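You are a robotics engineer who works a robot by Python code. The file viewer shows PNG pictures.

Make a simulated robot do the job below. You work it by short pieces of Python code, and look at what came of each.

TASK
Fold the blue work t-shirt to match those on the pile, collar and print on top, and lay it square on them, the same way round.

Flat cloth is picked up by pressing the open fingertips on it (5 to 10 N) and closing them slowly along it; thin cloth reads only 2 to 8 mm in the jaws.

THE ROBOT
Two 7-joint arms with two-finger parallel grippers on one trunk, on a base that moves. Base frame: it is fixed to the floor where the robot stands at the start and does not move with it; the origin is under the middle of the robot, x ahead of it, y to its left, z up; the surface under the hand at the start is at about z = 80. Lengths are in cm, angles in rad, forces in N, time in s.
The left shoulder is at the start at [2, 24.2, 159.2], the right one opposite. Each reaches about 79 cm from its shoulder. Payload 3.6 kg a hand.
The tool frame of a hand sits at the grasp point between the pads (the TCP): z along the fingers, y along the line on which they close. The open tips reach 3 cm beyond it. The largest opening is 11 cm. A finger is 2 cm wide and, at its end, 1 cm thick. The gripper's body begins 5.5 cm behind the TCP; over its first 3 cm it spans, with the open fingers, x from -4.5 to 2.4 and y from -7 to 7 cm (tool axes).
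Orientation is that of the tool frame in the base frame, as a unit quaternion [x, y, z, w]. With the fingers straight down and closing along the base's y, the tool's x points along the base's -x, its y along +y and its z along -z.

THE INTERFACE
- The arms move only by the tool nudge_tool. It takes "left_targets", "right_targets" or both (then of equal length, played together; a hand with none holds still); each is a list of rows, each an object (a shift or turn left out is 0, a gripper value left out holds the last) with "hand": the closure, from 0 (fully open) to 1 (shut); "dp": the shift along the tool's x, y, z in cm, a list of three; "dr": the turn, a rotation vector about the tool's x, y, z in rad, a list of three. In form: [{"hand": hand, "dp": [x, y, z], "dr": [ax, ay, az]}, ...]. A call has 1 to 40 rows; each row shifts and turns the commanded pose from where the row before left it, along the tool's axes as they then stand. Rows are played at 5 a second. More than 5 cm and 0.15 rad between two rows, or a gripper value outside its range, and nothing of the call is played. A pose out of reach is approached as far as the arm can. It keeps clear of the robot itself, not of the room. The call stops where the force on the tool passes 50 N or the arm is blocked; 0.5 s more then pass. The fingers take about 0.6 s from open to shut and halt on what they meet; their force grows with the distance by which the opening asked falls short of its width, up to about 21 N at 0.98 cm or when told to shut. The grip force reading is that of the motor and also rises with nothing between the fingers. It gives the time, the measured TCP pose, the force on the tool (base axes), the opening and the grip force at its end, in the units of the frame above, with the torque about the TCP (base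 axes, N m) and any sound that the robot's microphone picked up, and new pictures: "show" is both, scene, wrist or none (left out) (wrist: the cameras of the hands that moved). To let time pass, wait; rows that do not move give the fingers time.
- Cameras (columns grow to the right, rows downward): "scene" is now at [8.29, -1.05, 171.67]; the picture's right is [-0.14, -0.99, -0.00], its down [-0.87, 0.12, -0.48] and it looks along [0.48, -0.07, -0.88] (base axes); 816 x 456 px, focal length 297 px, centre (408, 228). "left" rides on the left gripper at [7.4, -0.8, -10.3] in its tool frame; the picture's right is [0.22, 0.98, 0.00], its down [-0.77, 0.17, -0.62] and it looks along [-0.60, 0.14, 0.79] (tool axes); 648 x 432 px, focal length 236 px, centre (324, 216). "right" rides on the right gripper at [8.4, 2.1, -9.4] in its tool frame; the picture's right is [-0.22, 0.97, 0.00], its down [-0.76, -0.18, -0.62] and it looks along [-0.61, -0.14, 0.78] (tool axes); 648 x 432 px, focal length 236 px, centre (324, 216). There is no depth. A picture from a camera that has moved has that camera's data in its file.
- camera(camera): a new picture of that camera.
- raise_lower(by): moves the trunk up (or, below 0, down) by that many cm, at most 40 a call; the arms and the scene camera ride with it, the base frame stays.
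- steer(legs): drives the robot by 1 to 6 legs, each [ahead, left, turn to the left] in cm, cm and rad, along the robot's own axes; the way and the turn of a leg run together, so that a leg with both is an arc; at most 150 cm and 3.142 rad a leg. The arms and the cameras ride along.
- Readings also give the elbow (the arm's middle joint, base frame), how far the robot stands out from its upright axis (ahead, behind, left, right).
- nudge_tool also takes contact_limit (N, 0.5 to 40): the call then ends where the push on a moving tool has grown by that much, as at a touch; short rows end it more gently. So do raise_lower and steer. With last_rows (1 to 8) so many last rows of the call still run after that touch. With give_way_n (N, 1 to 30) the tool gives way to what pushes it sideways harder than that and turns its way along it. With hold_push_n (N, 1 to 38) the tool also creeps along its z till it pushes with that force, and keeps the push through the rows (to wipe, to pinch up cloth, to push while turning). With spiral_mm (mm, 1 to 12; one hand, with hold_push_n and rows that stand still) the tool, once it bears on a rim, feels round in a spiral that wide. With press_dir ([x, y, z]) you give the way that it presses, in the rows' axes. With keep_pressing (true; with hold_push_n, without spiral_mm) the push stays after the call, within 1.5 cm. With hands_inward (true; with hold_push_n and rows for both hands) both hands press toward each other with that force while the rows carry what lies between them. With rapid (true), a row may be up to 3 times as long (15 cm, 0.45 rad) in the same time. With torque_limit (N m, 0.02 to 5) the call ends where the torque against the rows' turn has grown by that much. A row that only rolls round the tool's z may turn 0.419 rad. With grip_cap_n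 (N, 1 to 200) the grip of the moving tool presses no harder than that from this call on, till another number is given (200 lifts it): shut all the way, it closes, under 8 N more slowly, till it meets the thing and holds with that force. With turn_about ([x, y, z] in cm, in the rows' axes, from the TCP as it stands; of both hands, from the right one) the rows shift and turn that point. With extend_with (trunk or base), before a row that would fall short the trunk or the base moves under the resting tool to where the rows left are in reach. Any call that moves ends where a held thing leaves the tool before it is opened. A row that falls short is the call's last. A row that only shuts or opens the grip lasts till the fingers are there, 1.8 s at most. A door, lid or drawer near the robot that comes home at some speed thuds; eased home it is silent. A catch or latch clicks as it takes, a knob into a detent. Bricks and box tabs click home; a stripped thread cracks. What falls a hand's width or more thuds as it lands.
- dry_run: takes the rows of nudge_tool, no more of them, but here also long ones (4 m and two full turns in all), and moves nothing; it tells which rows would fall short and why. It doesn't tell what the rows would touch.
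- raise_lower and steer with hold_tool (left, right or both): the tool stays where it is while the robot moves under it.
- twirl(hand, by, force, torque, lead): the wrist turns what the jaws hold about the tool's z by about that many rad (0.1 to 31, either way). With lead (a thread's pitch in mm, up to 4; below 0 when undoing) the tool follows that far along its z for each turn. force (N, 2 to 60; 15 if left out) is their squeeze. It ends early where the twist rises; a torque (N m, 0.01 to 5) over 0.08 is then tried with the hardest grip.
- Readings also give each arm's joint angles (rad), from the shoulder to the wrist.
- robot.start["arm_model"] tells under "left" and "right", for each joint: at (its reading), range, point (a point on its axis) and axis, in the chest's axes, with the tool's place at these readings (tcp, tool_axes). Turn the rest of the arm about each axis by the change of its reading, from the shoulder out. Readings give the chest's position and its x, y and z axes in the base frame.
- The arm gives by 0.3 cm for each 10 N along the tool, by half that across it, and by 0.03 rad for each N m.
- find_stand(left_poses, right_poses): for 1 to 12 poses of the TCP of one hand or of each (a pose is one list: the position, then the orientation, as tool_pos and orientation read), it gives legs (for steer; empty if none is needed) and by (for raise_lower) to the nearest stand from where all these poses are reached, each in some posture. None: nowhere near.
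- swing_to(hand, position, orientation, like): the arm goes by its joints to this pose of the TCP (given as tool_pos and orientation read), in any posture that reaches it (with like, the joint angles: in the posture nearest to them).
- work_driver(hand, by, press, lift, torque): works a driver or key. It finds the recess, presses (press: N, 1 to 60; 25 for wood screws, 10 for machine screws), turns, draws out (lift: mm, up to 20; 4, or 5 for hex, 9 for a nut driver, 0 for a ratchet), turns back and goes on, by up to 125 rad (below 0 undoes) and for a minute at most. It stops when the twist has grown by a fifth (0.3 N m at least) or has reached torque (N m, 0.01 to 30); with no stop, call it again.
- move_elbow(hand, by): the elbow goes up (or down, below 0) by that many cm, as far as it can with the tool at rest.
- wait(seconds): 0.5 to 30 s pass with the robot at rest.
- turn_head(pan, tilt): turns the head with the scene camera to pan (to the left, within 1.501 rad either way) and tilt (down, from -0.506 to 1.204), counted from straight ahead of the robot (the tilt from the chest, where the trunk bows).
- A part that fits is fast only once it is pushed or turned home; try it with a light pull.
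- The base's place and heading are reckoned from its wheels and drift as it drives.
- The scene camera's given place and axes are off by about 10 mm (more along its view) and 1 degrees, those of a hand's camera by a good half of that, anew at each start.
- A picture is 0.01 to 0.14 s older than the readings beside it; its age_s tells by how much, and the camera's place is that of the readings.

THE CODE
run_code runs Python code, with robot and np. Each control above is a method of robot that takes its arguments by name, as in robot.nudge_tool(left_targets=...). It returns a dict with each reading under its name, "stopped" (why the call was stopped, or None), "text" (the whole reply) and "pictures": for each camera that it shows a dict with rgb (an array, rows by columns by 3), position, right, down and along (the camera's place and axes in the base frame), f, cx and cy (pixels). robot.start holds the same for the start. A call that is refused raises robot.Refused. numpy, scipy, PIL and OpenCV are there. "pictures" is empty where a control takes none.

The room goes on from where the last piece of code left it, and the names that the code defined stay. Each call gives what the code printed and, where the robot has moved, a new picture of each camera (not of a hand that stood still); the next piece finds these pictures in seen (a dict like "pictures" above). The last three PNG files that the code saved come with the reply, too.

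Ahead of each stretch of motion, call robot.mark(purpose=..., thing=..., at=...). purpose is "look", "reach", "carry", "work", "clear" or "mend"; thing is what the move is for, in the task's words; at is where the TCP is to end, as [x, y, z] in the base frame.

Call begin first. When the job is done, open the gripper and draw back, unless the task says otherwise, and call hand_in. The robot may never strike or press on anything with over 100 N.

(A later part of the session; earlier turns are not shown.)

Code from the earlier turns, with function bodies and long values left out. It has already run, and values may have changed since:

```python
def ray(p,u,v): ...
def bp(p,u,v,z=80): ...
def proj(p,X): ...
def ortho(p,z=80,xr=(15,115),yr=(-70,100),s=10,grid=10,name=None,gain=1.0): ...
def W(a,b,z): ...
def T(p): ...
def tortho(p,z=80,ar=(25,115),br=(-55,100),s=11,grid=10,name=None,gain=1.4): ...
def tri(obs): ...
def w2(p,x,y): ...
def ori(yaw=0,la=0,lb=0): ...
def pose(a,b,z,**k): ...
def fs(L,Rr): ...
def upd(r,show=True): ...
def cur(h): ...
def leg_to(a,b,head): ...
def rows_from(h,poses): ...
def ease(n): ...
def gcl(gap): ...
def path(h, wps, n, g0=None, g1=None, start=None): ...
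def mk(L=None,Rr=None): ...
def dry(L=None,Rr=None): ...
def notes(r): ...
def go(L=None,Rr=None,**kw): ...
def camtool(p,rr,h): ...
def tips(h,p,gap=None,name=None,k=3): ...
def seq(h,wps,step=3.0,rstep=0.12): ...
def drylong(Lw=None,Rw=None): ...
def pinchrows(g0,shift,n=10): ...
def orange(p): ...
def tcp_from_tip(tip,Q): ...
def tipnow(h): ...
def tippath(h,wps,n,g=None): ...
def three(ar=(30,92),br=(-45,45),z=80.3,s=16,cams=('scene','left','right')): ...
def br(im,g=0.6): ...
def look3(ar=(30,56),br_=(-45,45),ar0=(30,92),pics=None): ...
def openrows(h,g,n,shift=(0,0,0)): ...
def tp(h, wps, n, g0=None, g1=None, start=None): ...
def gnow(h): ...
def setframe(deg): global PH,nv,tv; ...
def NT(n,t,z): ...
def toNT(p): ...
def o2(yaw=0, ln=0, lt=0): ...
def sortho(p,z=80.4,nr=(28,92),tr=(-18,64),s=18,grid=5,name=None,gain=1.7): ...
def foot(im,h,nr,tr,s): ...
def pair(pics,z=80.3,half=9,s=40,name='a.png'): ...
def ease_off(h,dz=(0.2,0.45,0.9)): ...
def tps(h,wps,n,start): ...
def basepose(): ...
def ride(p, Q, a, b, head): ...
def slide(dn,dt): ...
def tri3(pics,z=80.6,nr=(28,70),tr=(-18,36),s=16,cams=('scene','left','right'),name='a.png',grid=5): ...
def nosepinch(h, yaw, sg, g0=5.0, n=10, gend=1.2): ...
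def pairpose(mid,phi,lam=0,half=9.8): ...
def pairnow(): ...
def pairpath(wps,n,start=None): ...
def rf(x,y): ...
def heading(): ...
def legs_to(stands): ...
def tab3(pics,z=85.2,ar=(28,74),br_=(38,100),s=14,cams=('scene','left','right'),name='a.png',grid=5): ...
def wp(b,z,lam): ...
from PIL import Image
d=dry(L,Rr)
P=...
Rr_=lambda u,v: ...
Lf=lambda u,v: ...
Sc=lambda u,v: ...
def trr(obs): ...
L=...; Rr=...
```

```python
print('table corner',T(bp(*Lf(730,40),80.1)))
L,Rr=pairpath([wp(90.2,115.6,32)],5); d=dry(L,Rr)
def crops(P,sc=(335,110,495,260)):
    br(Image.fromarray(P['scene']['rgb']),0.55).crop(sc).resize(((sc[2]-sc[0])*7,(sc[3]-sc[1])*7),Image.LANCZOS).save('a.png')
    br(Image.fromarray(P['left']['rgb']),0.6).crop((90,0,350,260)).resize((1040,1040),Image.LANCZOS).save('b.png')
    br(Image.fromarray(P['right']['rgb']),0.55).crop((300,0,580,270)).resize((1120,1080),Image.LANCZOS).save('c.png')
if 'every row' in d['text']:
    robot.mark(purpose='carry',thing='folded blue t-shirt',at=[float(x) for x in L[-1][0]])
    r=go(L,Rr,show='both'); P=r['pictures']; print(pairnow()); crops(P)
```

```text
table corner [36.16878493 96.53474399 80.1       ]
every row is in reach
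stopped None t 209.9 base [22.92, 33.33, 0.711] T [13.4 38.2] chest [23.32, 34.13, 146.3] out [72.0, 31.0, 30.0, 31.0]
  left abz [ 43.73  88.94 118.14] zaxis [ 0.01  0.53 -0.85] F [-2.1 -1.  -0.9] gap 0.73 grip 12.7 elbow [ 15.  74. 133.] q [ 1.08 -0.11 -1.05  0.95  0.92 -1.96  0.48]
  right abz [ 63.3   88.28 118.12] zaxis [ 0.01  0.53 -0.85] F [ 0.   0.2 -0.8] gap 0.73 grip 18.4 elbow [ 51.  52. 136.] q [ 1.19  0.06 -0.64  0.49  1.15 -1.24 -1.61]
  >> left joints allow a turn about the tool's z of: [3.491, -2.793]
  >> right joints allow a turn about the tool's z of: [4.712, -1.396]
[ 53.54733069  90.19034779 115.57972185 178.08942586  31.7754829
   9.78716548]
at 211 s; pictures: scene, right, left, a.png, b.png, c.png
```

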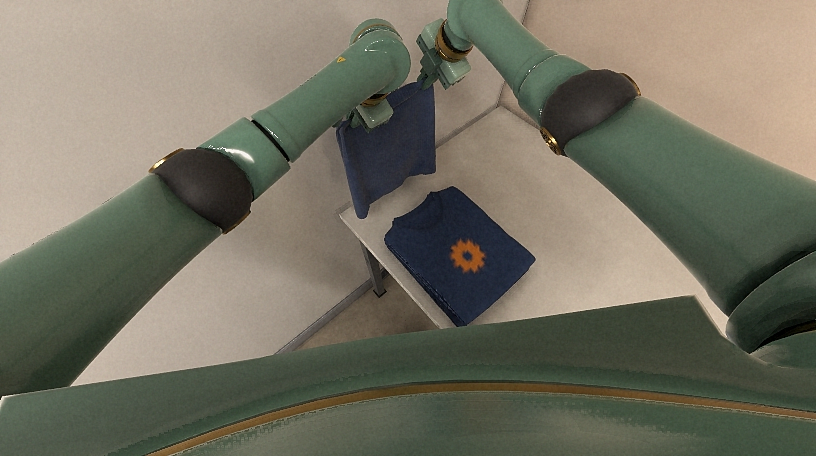

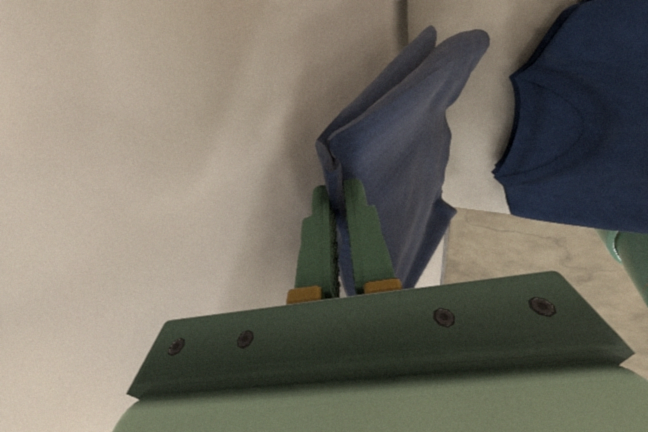

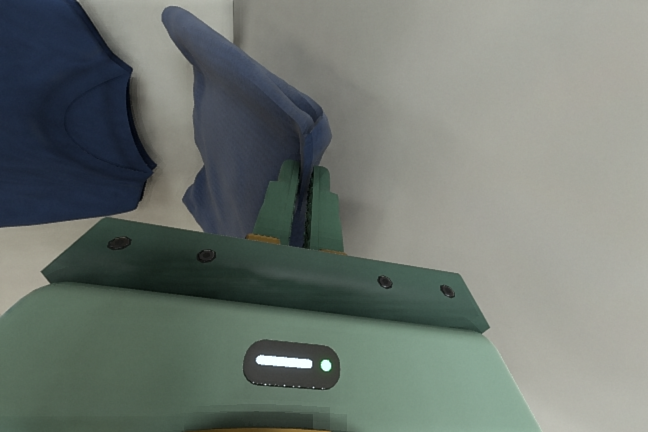

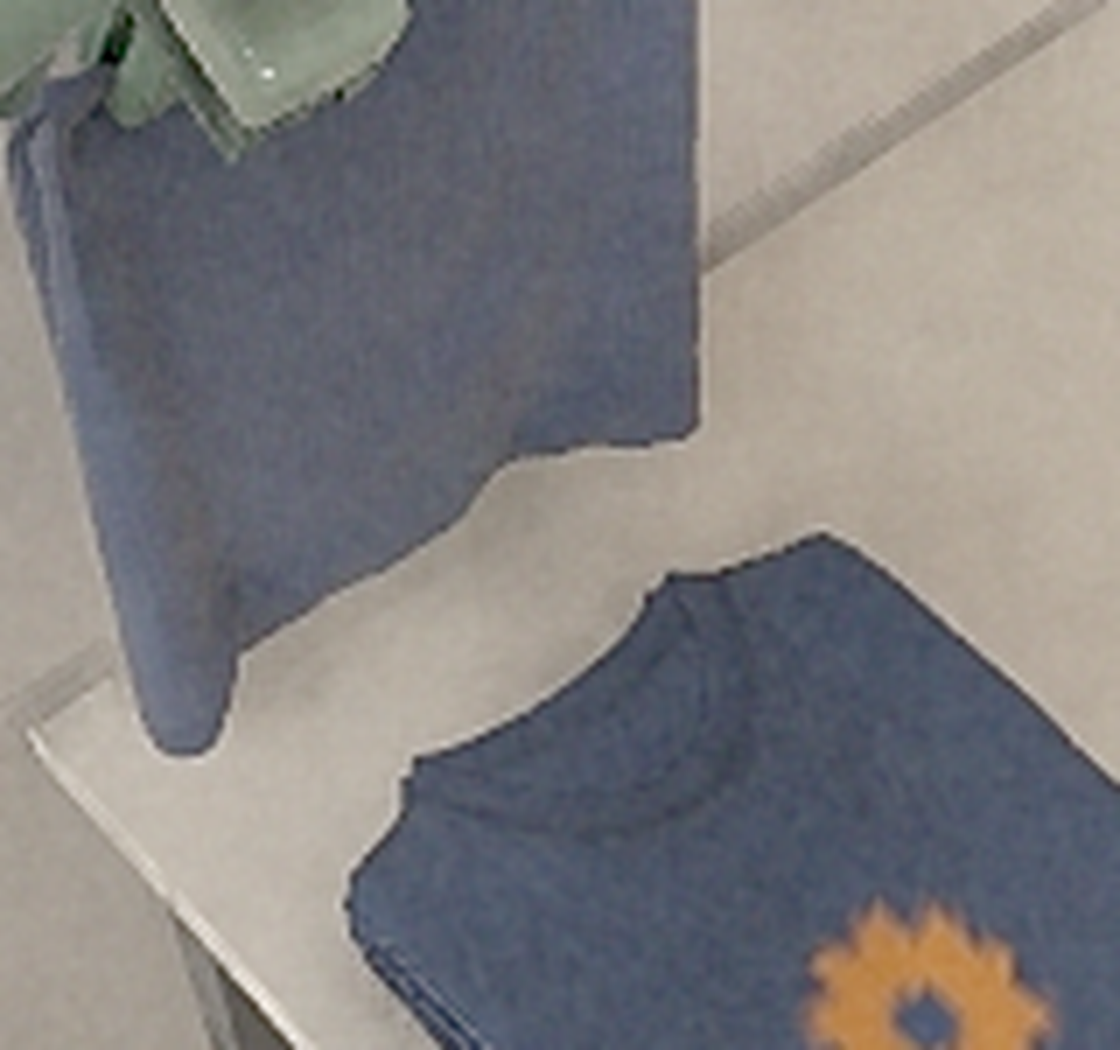

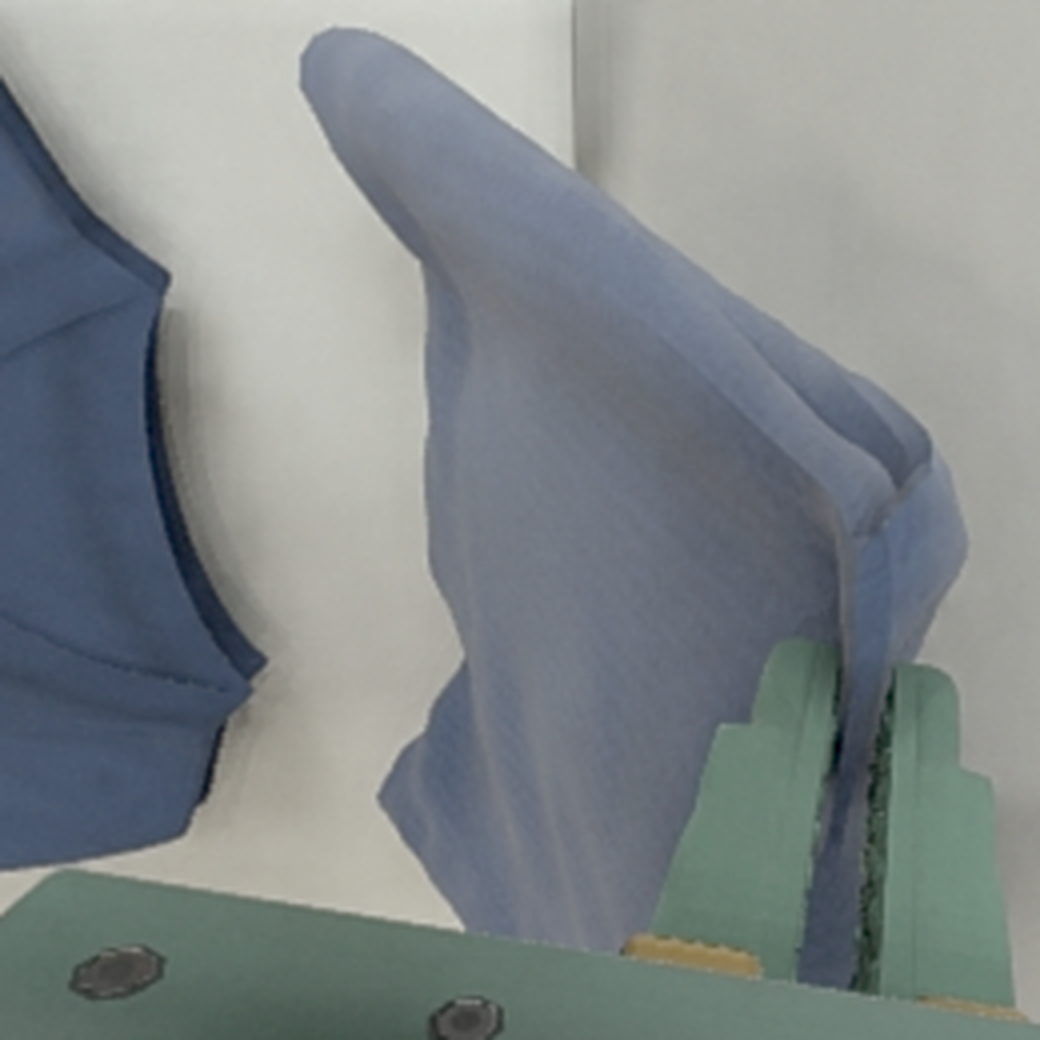

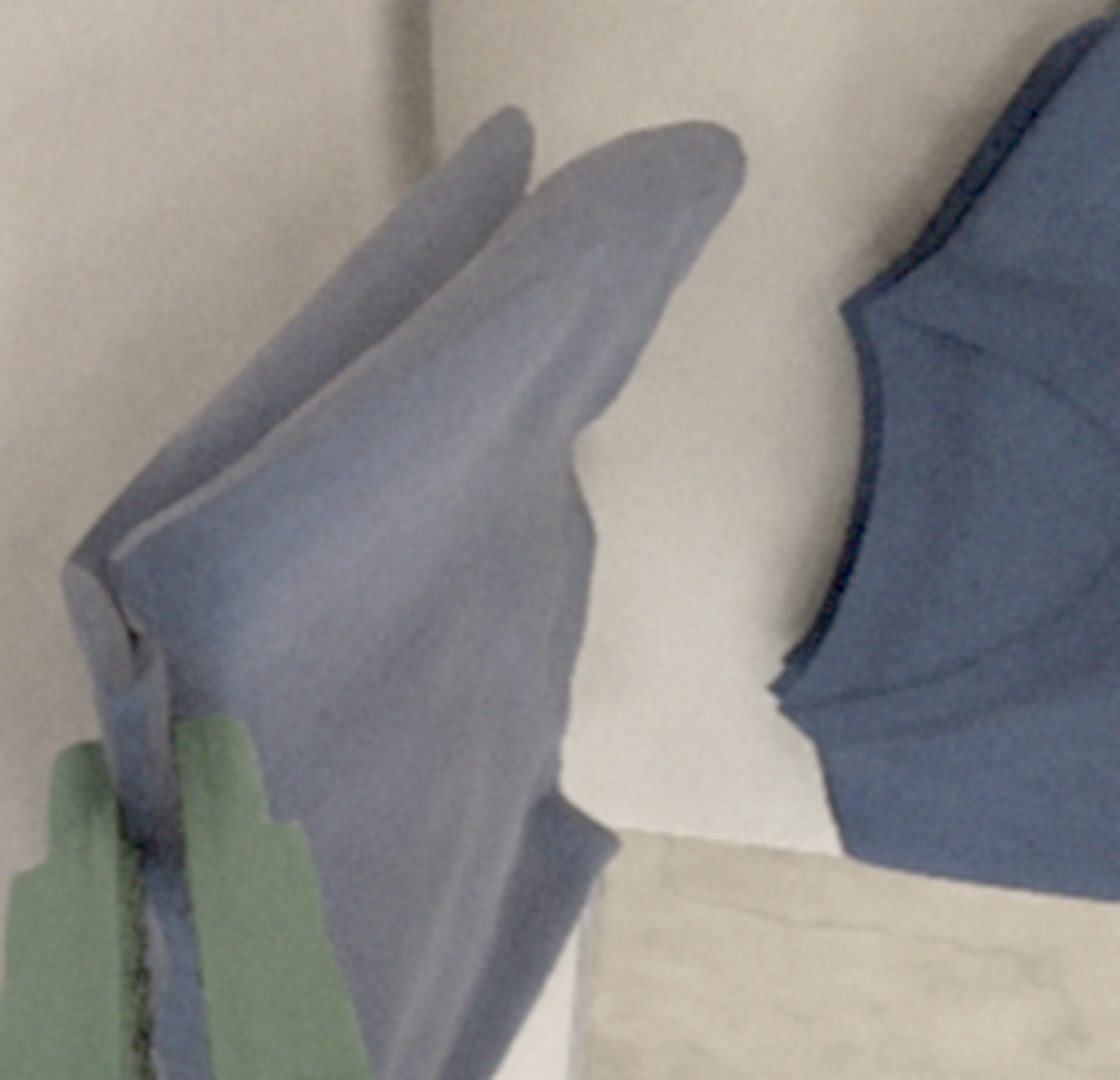

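```python
Sc=lambda u,v:(P['scene'],335+u/7,110+v/7)
print('hem far corner',trr([Rr_(735,150),Sc(695,435),Lf(380,798)]))
print('hem notch',trr([Rr_(572,445),Sc(512,460),Lf(465,655)]))
print('hem near corner',trr([Rr_(620,840),Sc(185,755),Lf(315,50)]))
print('hem near corner LS',trr([Sc(185,755),Lf(315,50)]))
print('hem near kink',trr([Rr_(560,790),Sc(240,655),Lf(422,260)]))
print('pile near tip',trr([Rr_(775,688),Sc(415,762),Lf(166,280)]))
print('pile far tip',trr([Rr_(848,303),Sc(668,576),Lf(255,665)]))
L,Rr=pairpath([wp(88.3,112.6,29),wp(84,111.8,25),wp(79,110.8,21),wp(72,107.5,16)],16); dry(L,Rr)
```

```text
hem far corner (array([66.4, 85.4, 84.7]), [[-1.2, 0.1], [0.4, -0.9], [-1.5, -1.5]])
hem notch (array([58.6, 89.3, 86. ]), [[-1.1, -0.7], [-0.1, -1.2], [-2.8, -1.9]])
hem near corner (array([38.8, 87.2, 84.3]), [[-4.2, 0.1], [1.2, 0.2], [-5.0, -2.9]])
hem near corner LS (array([38.9, 87.8, 83.6]), [[0.5, -0.1], [0.3, -1.3]])
hem near kink (array([43.3, 89.2, 86.3]), [[-1.4, -1.3], [0.4, -1.9], [-5.4, -6.2]])
pile near tip (array([46.4, 82. , 81.9]), [[-3.1, -0.2], [-0.1, 0.1], [-4.1, -0.0]])
pile far tip (array([61.1, 81.8, 81.9]), [[-1.2, -0.4], [-0.6, 0.2], [-1.4, 0.8]])
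every row is in reach
at 211 s; pictures: scene
```

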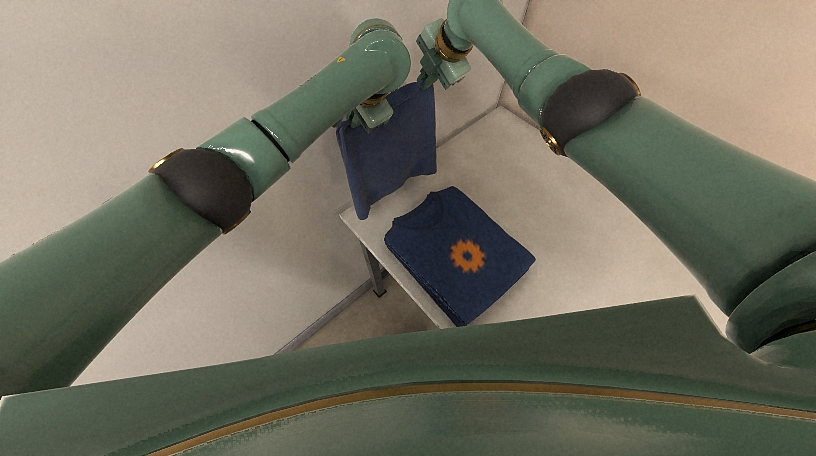

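```python
L,Rr=pairpath([wp(88.3,112.6,29),wp(83,111.8,24),wp(77,110.5,20),wp(72,108.2,16)],16); d=dry(L,Rr)
if 'every row' in d['text']:
    robot.mark(purpose='carry',thing='folded blue t-shirt',at=[float(x) for x in L[-1][0]])
    r=go(L,Rr,show='both'); P=r['pictures']; print(pairnow())
    br(Image.fromarray(P['scene']['rgb']),0.55).crop((335,110,555,330)).resize((1100,1100),Image.LANCZOS).save('a.png')
    br(Image.fromarray(P['left']['rgb']),0.6).crop((130,0,480,260)).resize((1400,1040),Image.LANCZOS).save('b.png')
    br(Image.fromarray(P['right']['rgb']),0.55).crop((200,0,550,270)).resize((1400,1080),Image.LANCZOS).save('c.png')
```

```text
every row is in reach
stopped None t 215.7 base [22.92, 33.33, 0.711] T [13.4 38.2] chest [23.33, 34.1, 146.22] out [59.0, 31.0, 30.0, 44.0]
  left abz [ 43.16  71.44 111.01] zaxis [ 0.01  0.28 -0.96] F [-1.9 -0.8 -0.6] gap 0.7 grip 13.8 elbow [ 14.  67. 126.] q [ 0.78 -0.21 -1.03  1.21  1.08 -2.24  0.81]
  right abz [ 62.84  71.1  111.08] zaxis [ 0.01  0.28 -0.96] F [ 0.2  0.1 -0.7] gap 0.73 grip 19.6 elbow [ 56.  38. 126.] q [ 0.73  0.46 -0.63  1.35  1.32 -1.77 -1.14]
  >> left joints allow a turn about the tool's z of: [3.84, -0.873]
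  >> right joints allow a turn about the tool's z of: [4.712, -1.92]
[ 53.01972934  72.11667207 108.16600468 179.05017654  16.32656103
   9.8360418 ]
at 216 s; pictures: scene, right, left, a.png, b.png, c.png
```

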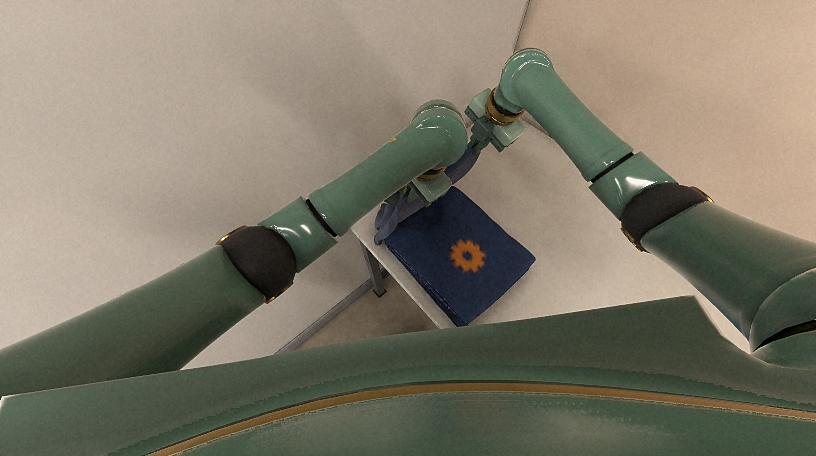

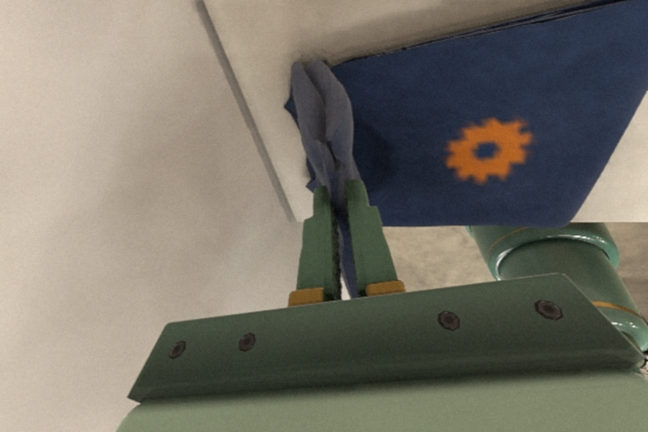

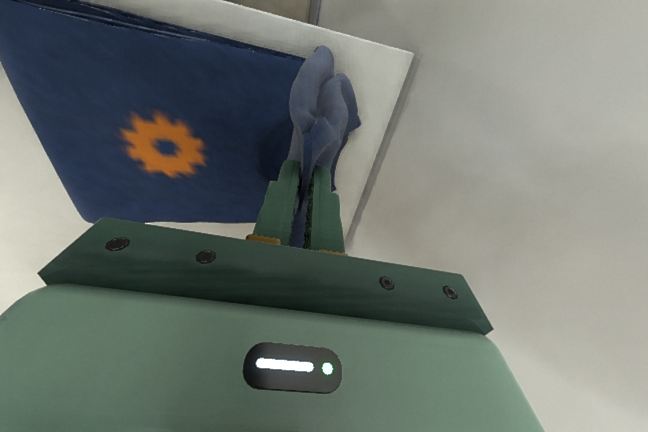

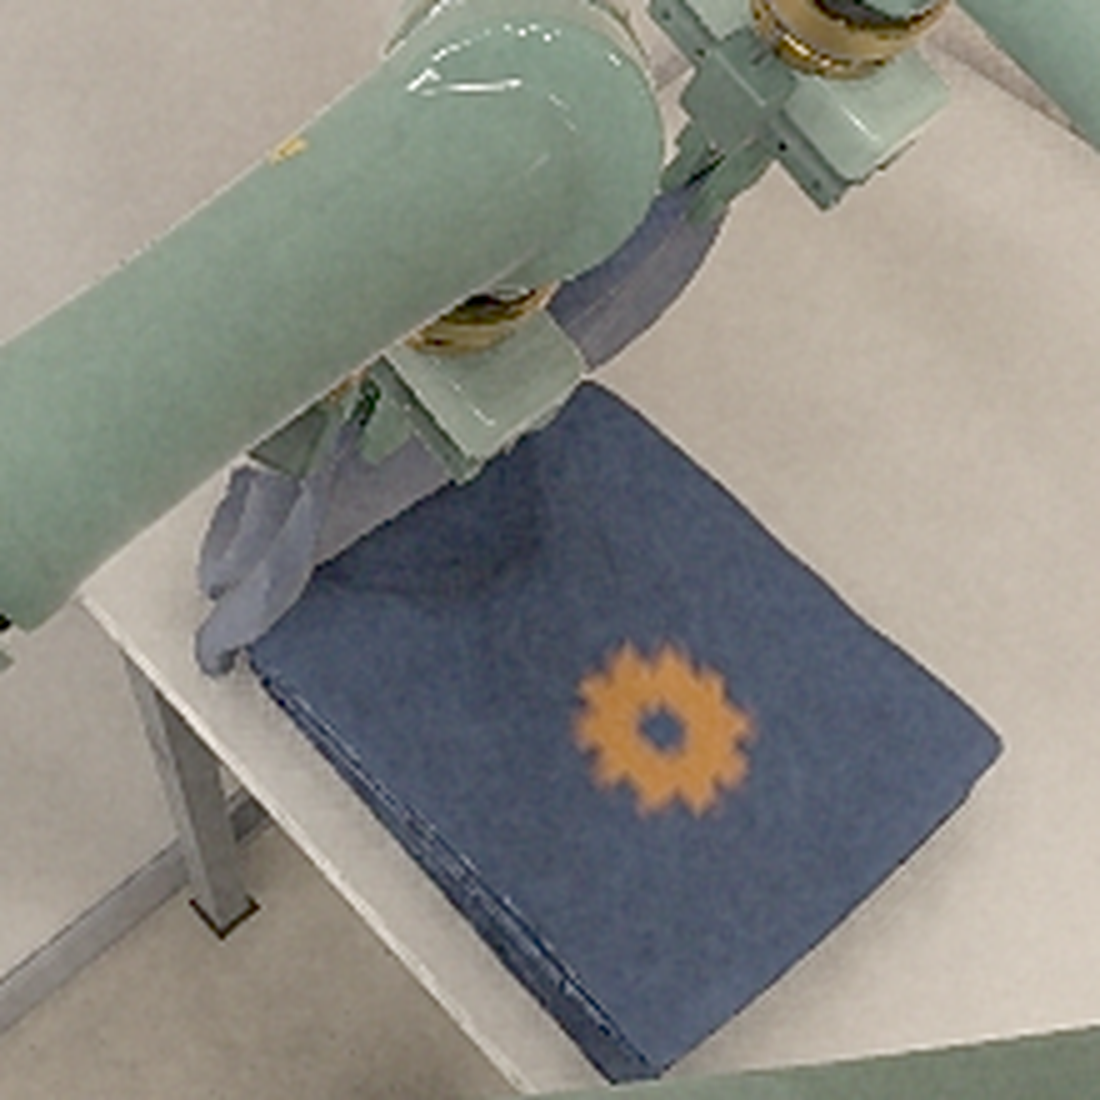

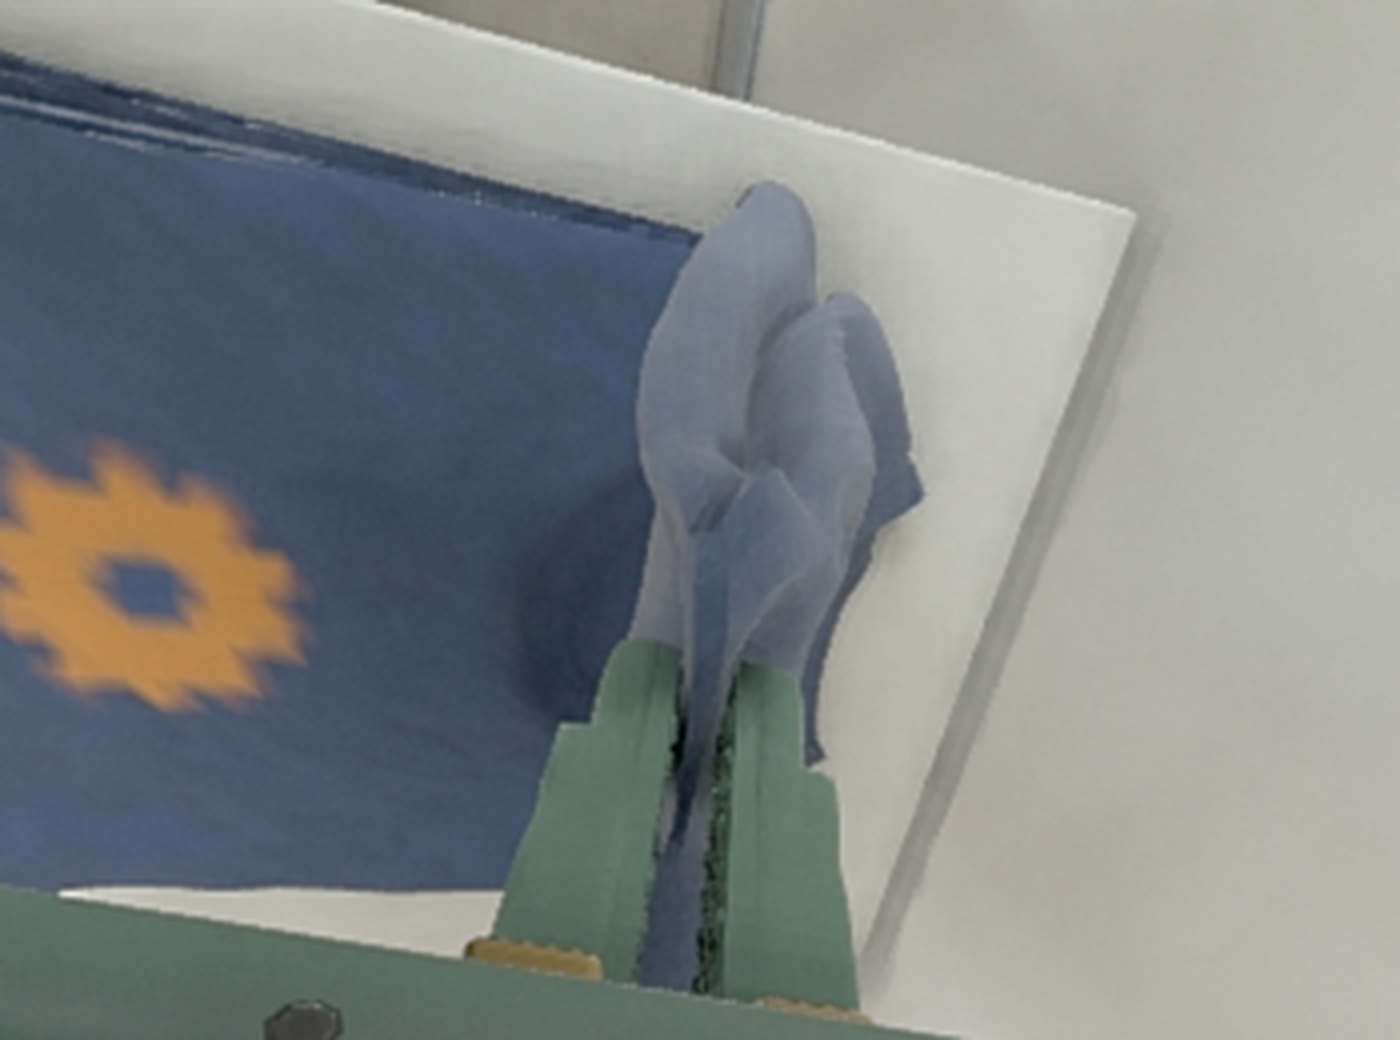

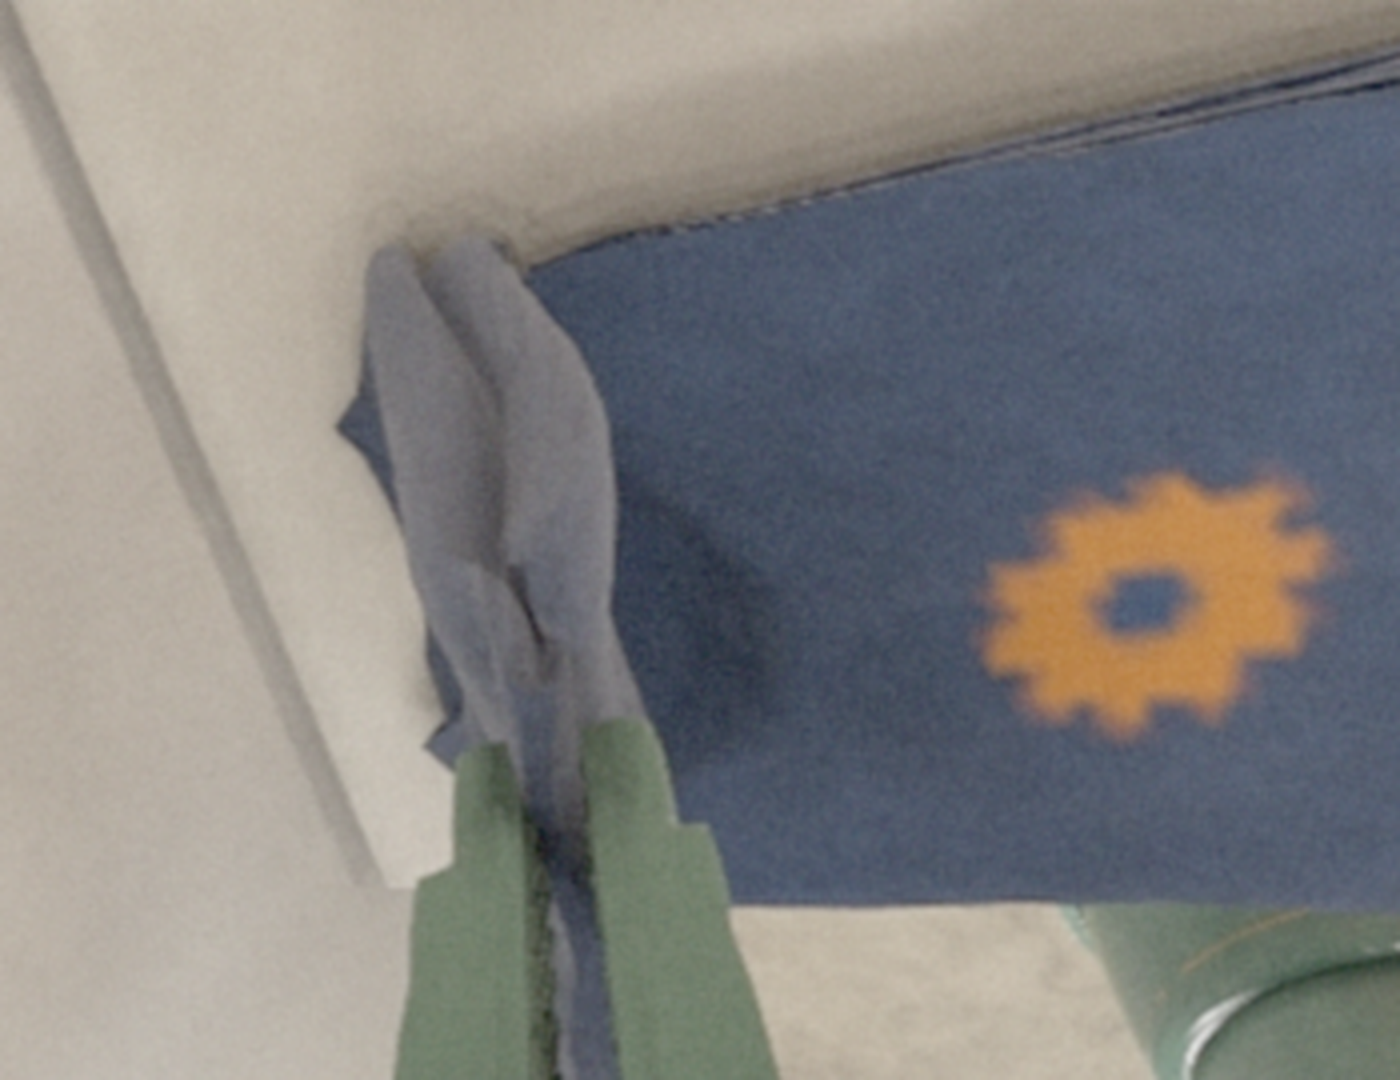

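```python
def P7(x): return [float(v) for v in x[0]]+[float(v) for v in x[1].as_quat()]
ws=[pairnow(),wp(65,103.5,18),wp(58,97,24),wp(50,88.5,32),wp(46,94,30)]
ps=[pairpose(np.array(w[:3]),*w[3:]) for w in ws]
fs=robot.find_stand(left_poses=[P7(p[0]) for p in ps],right_poses=[P7(p[1]) for p in ps]); print(fs['text'])
L,Rr=pairpath(ws[1:4],16); dry(L,Rr)
print(leg_to(14,26,56))
```

```text
legs: [[-7.5, -15.0, 0.0]]
by: -10.0
left hand would fall short: row 9, 10, 11, 12, 13, 14, 15, 16 (row 9: the arm would meet the robot's body; short by 2.5 cm and 0.035 rad; no clear posture reaches the last pose from here; it does with the base -7.1 cm ahead and -7.1 to the left and the trunk moved by -30.0; with extend_with the robot looks for a place from which the rows are in reach)
[-9.741150673002418, -7.327086989020496, 0.0010943348136865927]
at 216 s; pictures: scene
```

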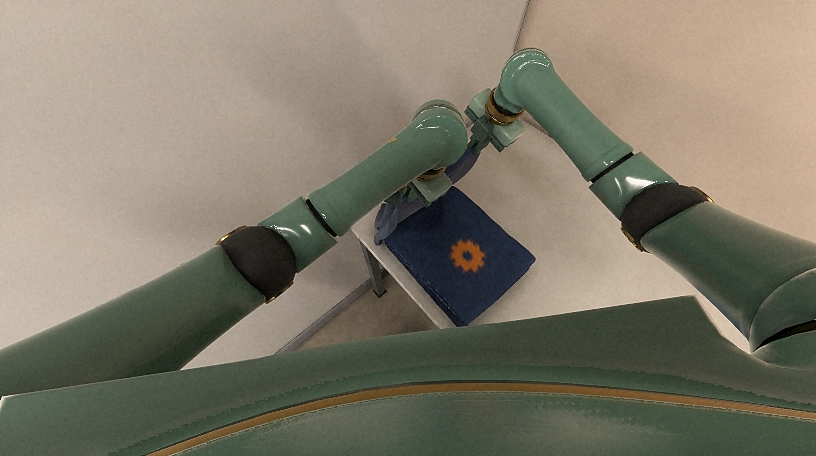

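```python
def test_stand(a,b,dz,ws_):
    sh=-W(a-13.4,b-38.2,dz)
    L,Rr=pairpath(ws_[1:],14,start=list(ws_[0]))
    p0=pairpose(np.array(ws_[0][:3]),*ws_[0][3:])
    L=[(p+sh,Q,g) for p,Q,g in [p0[0]]+L]; Rr=[(p+sh,Q,g) for p,Q,g in [p0[1]]+Rr]
    d=robot.dry_run(**mk(L,Rr)); return d['text']
for a,b,dz in [(14,26,-14),(16,25,-14),(17,24,-14),(17,24,-18),(15,24,-18),(17,22,-16),(18,25,-10)]:
    try: print(a,b,dz,test_stand(a,b,dz,ws)[:330])
    except Exception as e: print(a,b,dz,'ERR',e)
```

```text
ROW too long 18.600049634945645 0.0494854939162165
ROW too long 18.5583956392774 0.04948549391621634
14 26 -14 every row is in reach
ROW too long 19.434294001799348 0.0494854939162165
ROW too long 19.396193310587307 0.04948549391621634
16 25 -14 every row is in reach
ROW too long 20.27925964327676 0.0494854939162165
ROW too long 20.243999927332897 0.04948549391621634
17 24 -14 every row is in reach
ROW too long 23.227755186206824 0.0494854939162165
ROW too long 23.184903975836928 0.04948549391621634
17 24 -18 every row is in reach
ROW too long 23.003954307914327 0.0494854939162165
ROW too long 22.959914549616716 0.04948549391621634
15 24 -18 every row is in reach
ROW too long 23.068484363027967 0.0494854939162165
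ROW too long 23.032845953173133 0.04948549391621634
17 22 -16 every row is in reach
ROW too long 17.197623127257966 0.0494854939162165
ROW too long 17.171900648263286 0.04948549391621634
18 25 -10 every row is in reach
at 216 s; pictures: scene
```

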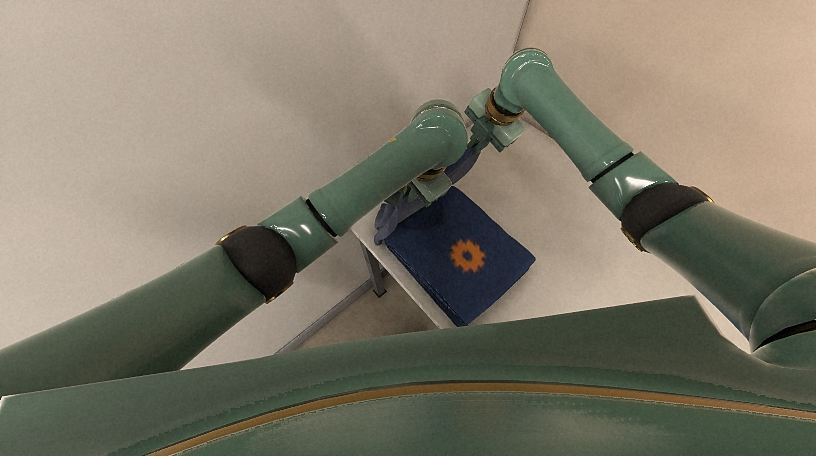

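```python
robot.mark(purpose='carry',thing='folded blue t-shirt',at=[float(x) for x in cur('left')[0]])
r=upd(robot.raise_lower(by=-14,hold_tool='both')); notes(r); print(pairnow())
if r['stopped'] is None:
    r=upd(robot.steer(legs=[leg_to(14.5,25.5,56)],hold_tool='both')); notes(r); print(pairnow())
```

```text
stopped None t 219.1 base [22.92, 33.33, 0.711] T [13.4 38.2] chest [24.52, 35.13, 132.21] out [59.0, 31.0, 30.0, 48.0]
  left abz [ 43.2   71.44 111.08] zaxis [ 0.01  0.28 -0.96] F [-1.8 -0.8 -0.5] gap 0.7 grip 13.5 elbow [ 17.  74. 119.] q [ 1.16 -0.15 -1.12  1.45  1.98 -2.85  1.52]
  right abz [ 62.81  71.13 111.14] zaxis [ 0.01  0.28 -0.96] F [ 0.1  0.3 -0.6] gap 0.73 grip 18.7 elbow [ 61.  39. 118.] q [ 0.99  0.57 -0.66  1.6   1.74 -2.18 -0.74]
[ 53.03095614  72.12169603 108.23031674 179.12268174  16.27899404
   9.79815204]
stopped None t 222.9 base [20.84, 20.95, 0.713] T [14.6 25.7] chest [22.34, 22.35, 132.22] out [69.0, 30.0, 30.0, 36.0]
  left abz [ 43.47  71.11 111.04] zaxis [ 0.01  0.28 -0.96] F [-2.  -0.9 -0.6] gap 0.7 grip 13.7 elbow [ 17.  62. 118.] q [ 1.08 -0.13 -0.76  1.25  1.48 -2.68  0.88]
  right abz [ 63.11  70.65 111.08] zaxis [ 0.01  0.28 -0.96] F [ 0.   0.  -0.6] gap 0.73 grip 18.9 elbow [ 57.  38. 123.] q [ 1.24  0.19 -0.72  0.93  1.44 -1.95 -1.05]
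[ 53.31693868  71.72489574 108.18107169 178.69530988  16.33147509
   9.8260879 ]
at 223 s; pictures: scene, right, left
```

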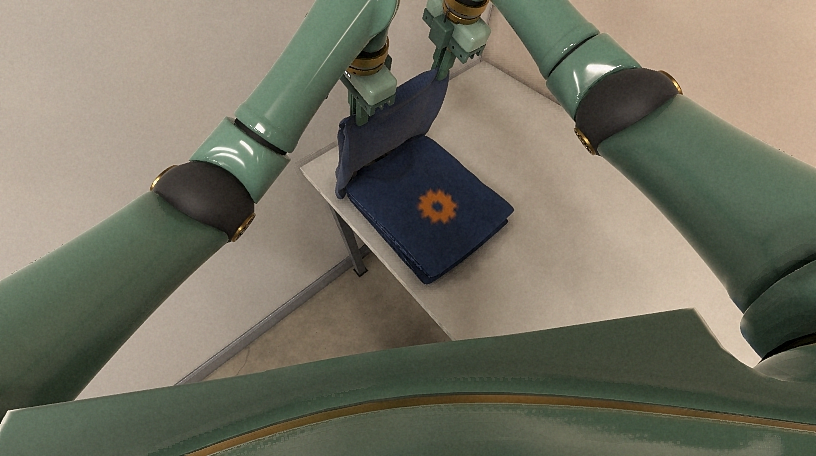

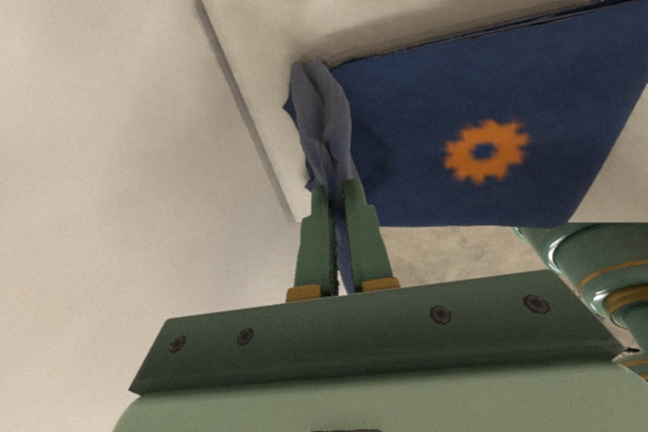

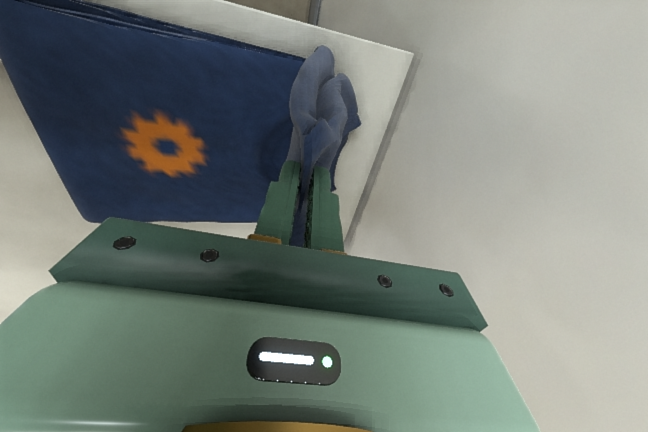

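```python
P1={c:robot.camera(camera=c)['pictures'][c] for c in ['scene','left','right']}
for k in P1:
    try: print(k,orange(P1[k]))
    except Exception as e: print(k,e)
tab3(P1)
br(Image.fromarray(P1['scene']['rgb']),0.55).crop((320,50,540,300)).resize((1100,1250),Image.LANCZOS).save('b.png')
```

```text
scene []
left [(np.int32(611), array([168.48036007, 160.60638298]))]
right [(np.int32(548), array([485.25729927, 137.47627737]))]
at 223 s; pictures: a.png, b.png
```

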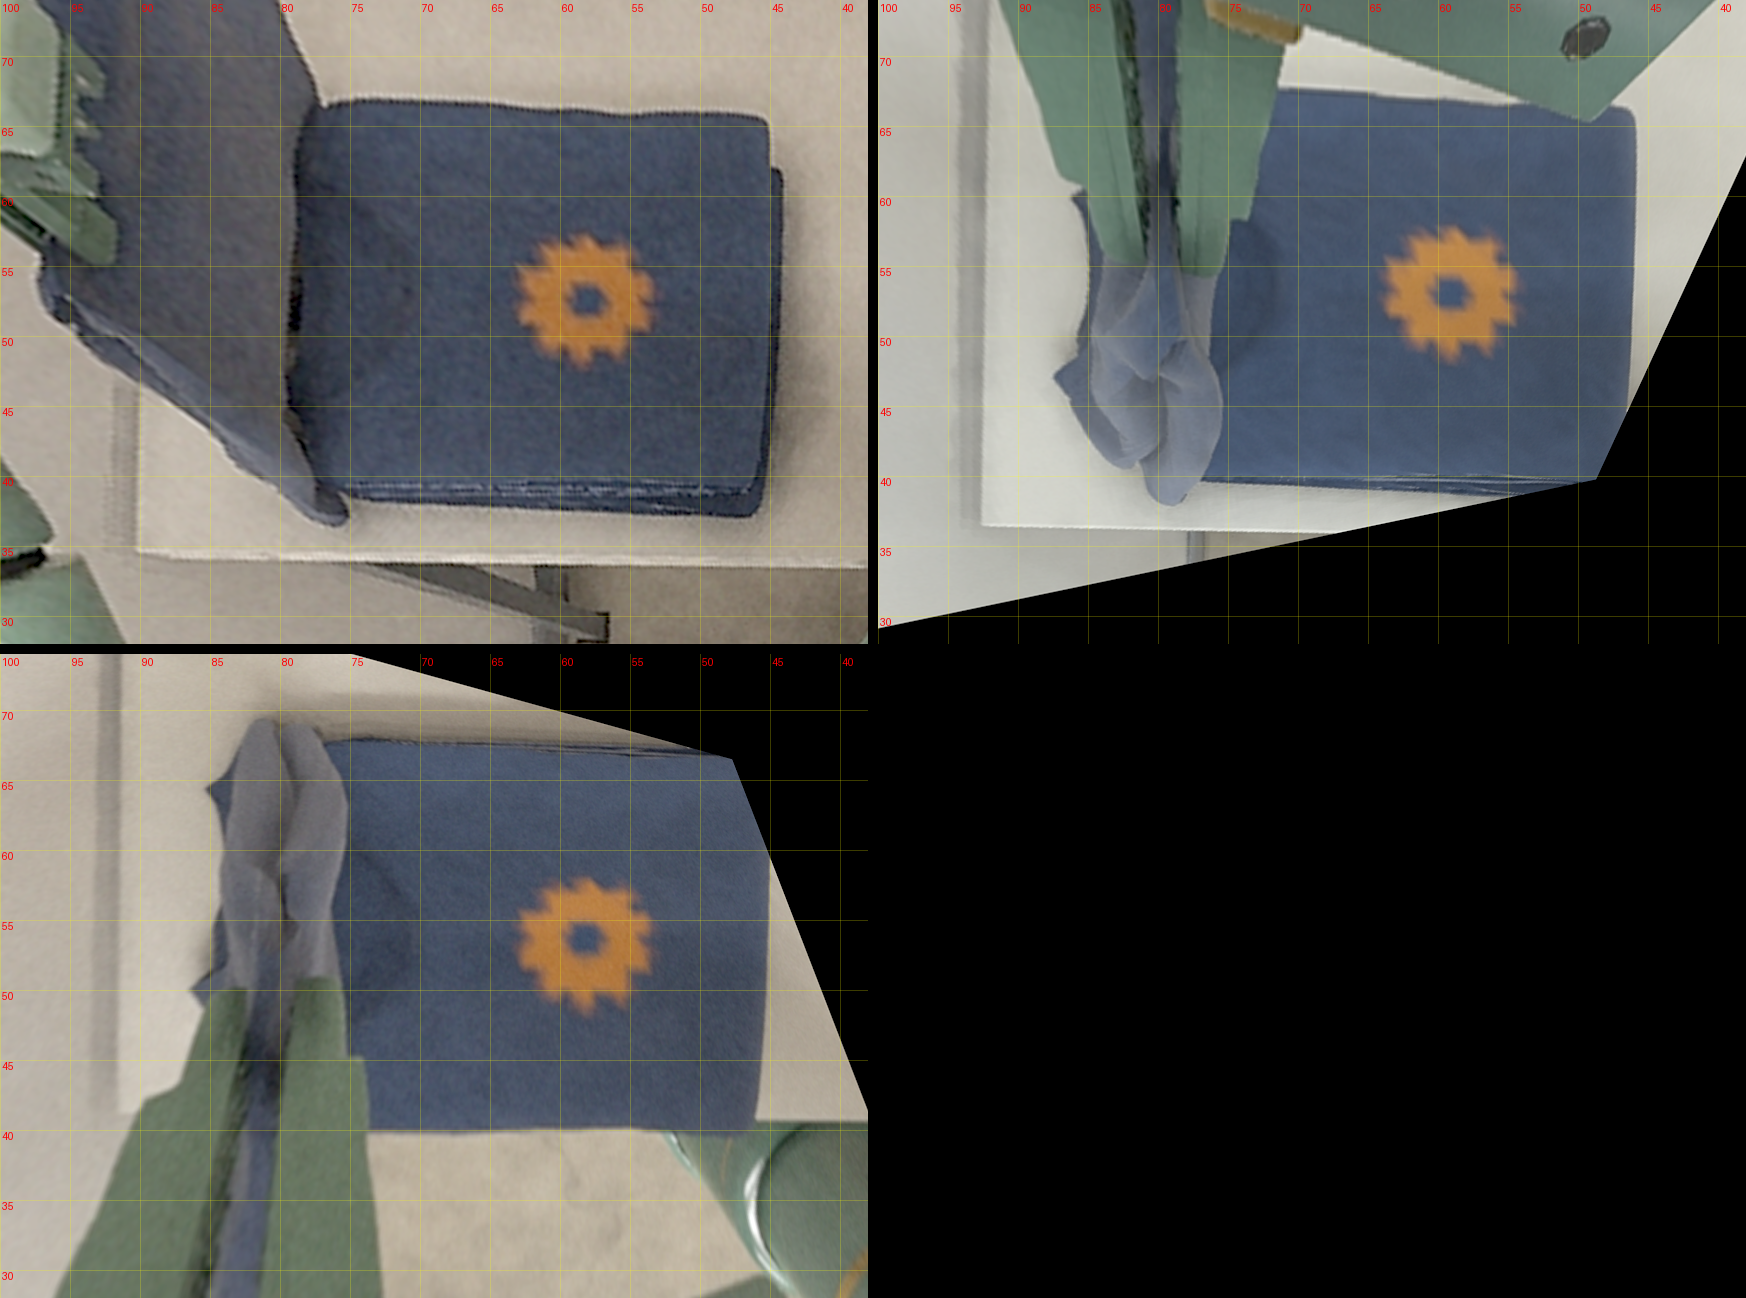

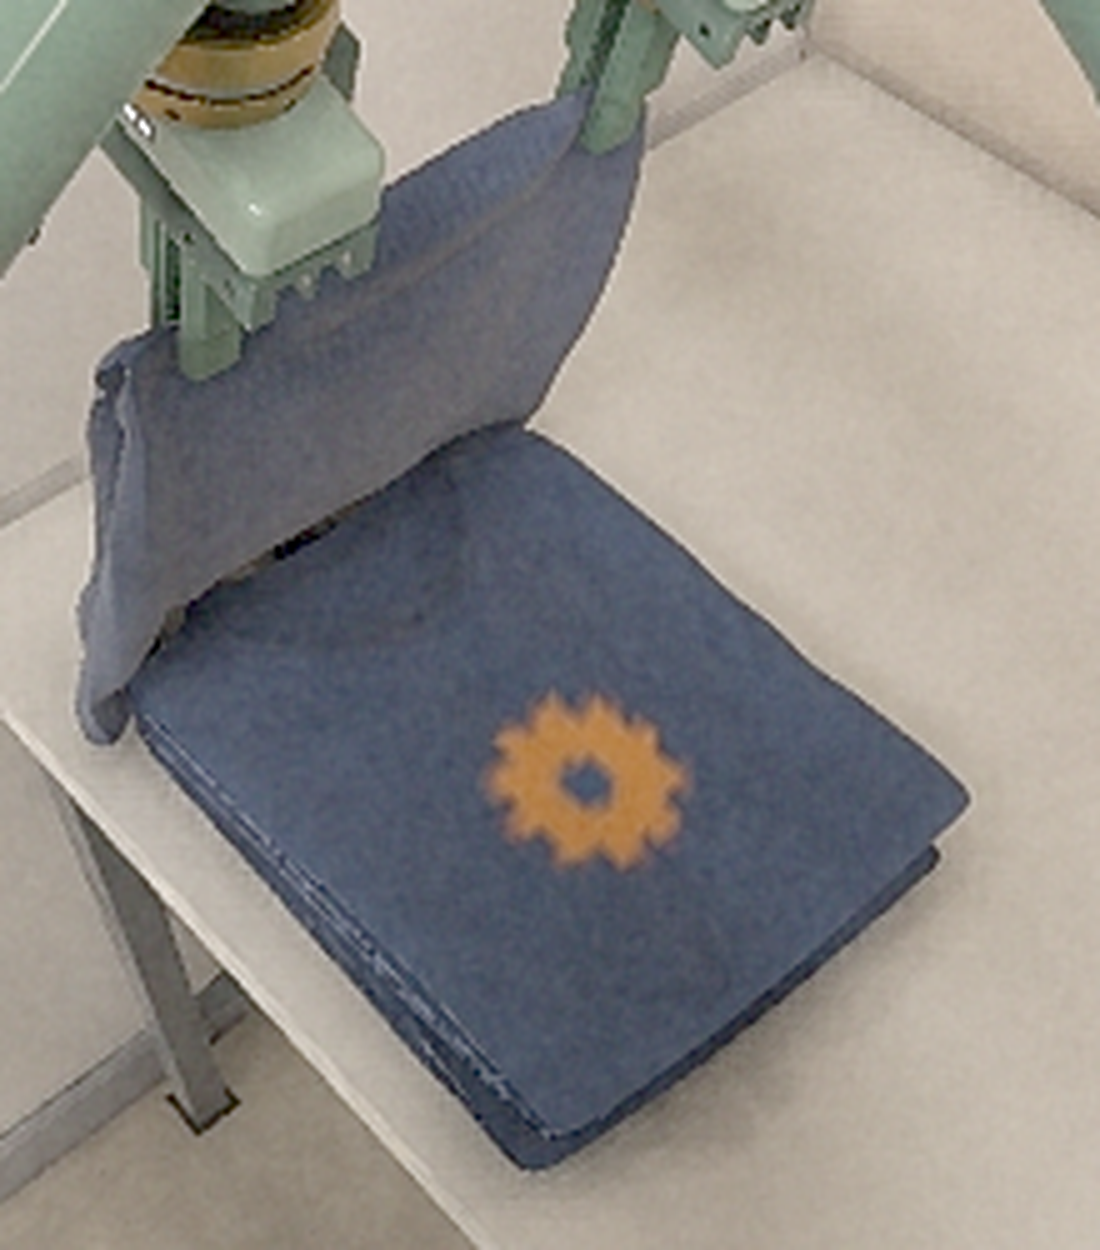

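```python
AC=53.2; PHI=178.3
for lam in (35,42,48,55,62):
    print('lam',lam,end=': ')
    L,Rr=pairpath([wp(65,103.8,16+(lam-16)*0.25),wp(58,97.3,16+(lam-16)*0.58),wp(52,90.5,lam-3),wp(49,87.3,lam)],18)
    s_,c_=np.sin(np.radians(lam)),np.cos(np.radians(lam))
    L2,R2=pairpath([wp(49-5*s_,87.3+5*c_,lam),wp(42,97,lam)],6,start=list(wp(49,87.3,lam)))
    d=robot.dry_run(**mk(L+L2,Rr+R2)); print(d['text'][:420])
```

```text
lam 35: left hand would fall short: row 22, 23, 24 (row 22: the arm would meet the robot's body; short by 2.5 cm and 0.0 rad; no clear posture reaches the last pose from here; it does with the base -7.1 cm ahead and -7.1 to the left; it does with the tool turned by [-0.506, 0.157, 0.0] rad about the base axes; with extend_with the robot looks for a place from which the rows are in reach)
lam 42: left hand would fall short: row 17, 18, 20, 21, 22, 23 (row 17: the arm would meet the robot's body; short by 0.6 cm and 0.0 rad; no clear posture reaches the last pose from here; it does with the base -7.1 cm ahead and -7.1 to the left; it does with the tool turned by [-0.436, -0.157, -0.244] rad about the base axes; with extend_with the robot looks for a place from which the rows are in reach)
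lam 48: left hand would fall short: row 16, 17, 18, 19, 20, 21 (row 16: the arm would meet the robot's body; short by 0.8 cm and 0.017 rad; no clear posture reaches the last pose from here; it does with the base -7.1 cm ahead and -7.1 to the left and the trunk moved by -15.0; with extend_with the robot looks for a place from which the rows are in reach)
lam 55: left hand would fall short: row 14, 15, 16, 17, 18, 21, 22, 24 (row 14: the arm would meet the robot's body; short by 1.0 cm and 0.017 rad; no clear posture reaches the last pose from here; it does with the base -14.1 cm ahead and -14.1 to the left; with extend_with the robot looks for a place from which the rows are in reach)
lam 62: left hand would fall short: row 13, 14, 15, 16, 17, 18, 20, 22, 23, 24 (row 13: the arm would meet the robot's body; short by 0.5 cm and 0.017 rad; no clear posture reaches the last pose from here; it does with the base -14.1 cm ahead and -14.1 to the left; with extend_with the robot looks for a place from which the rows are in reach)
at 223 s; pictures: scene
```

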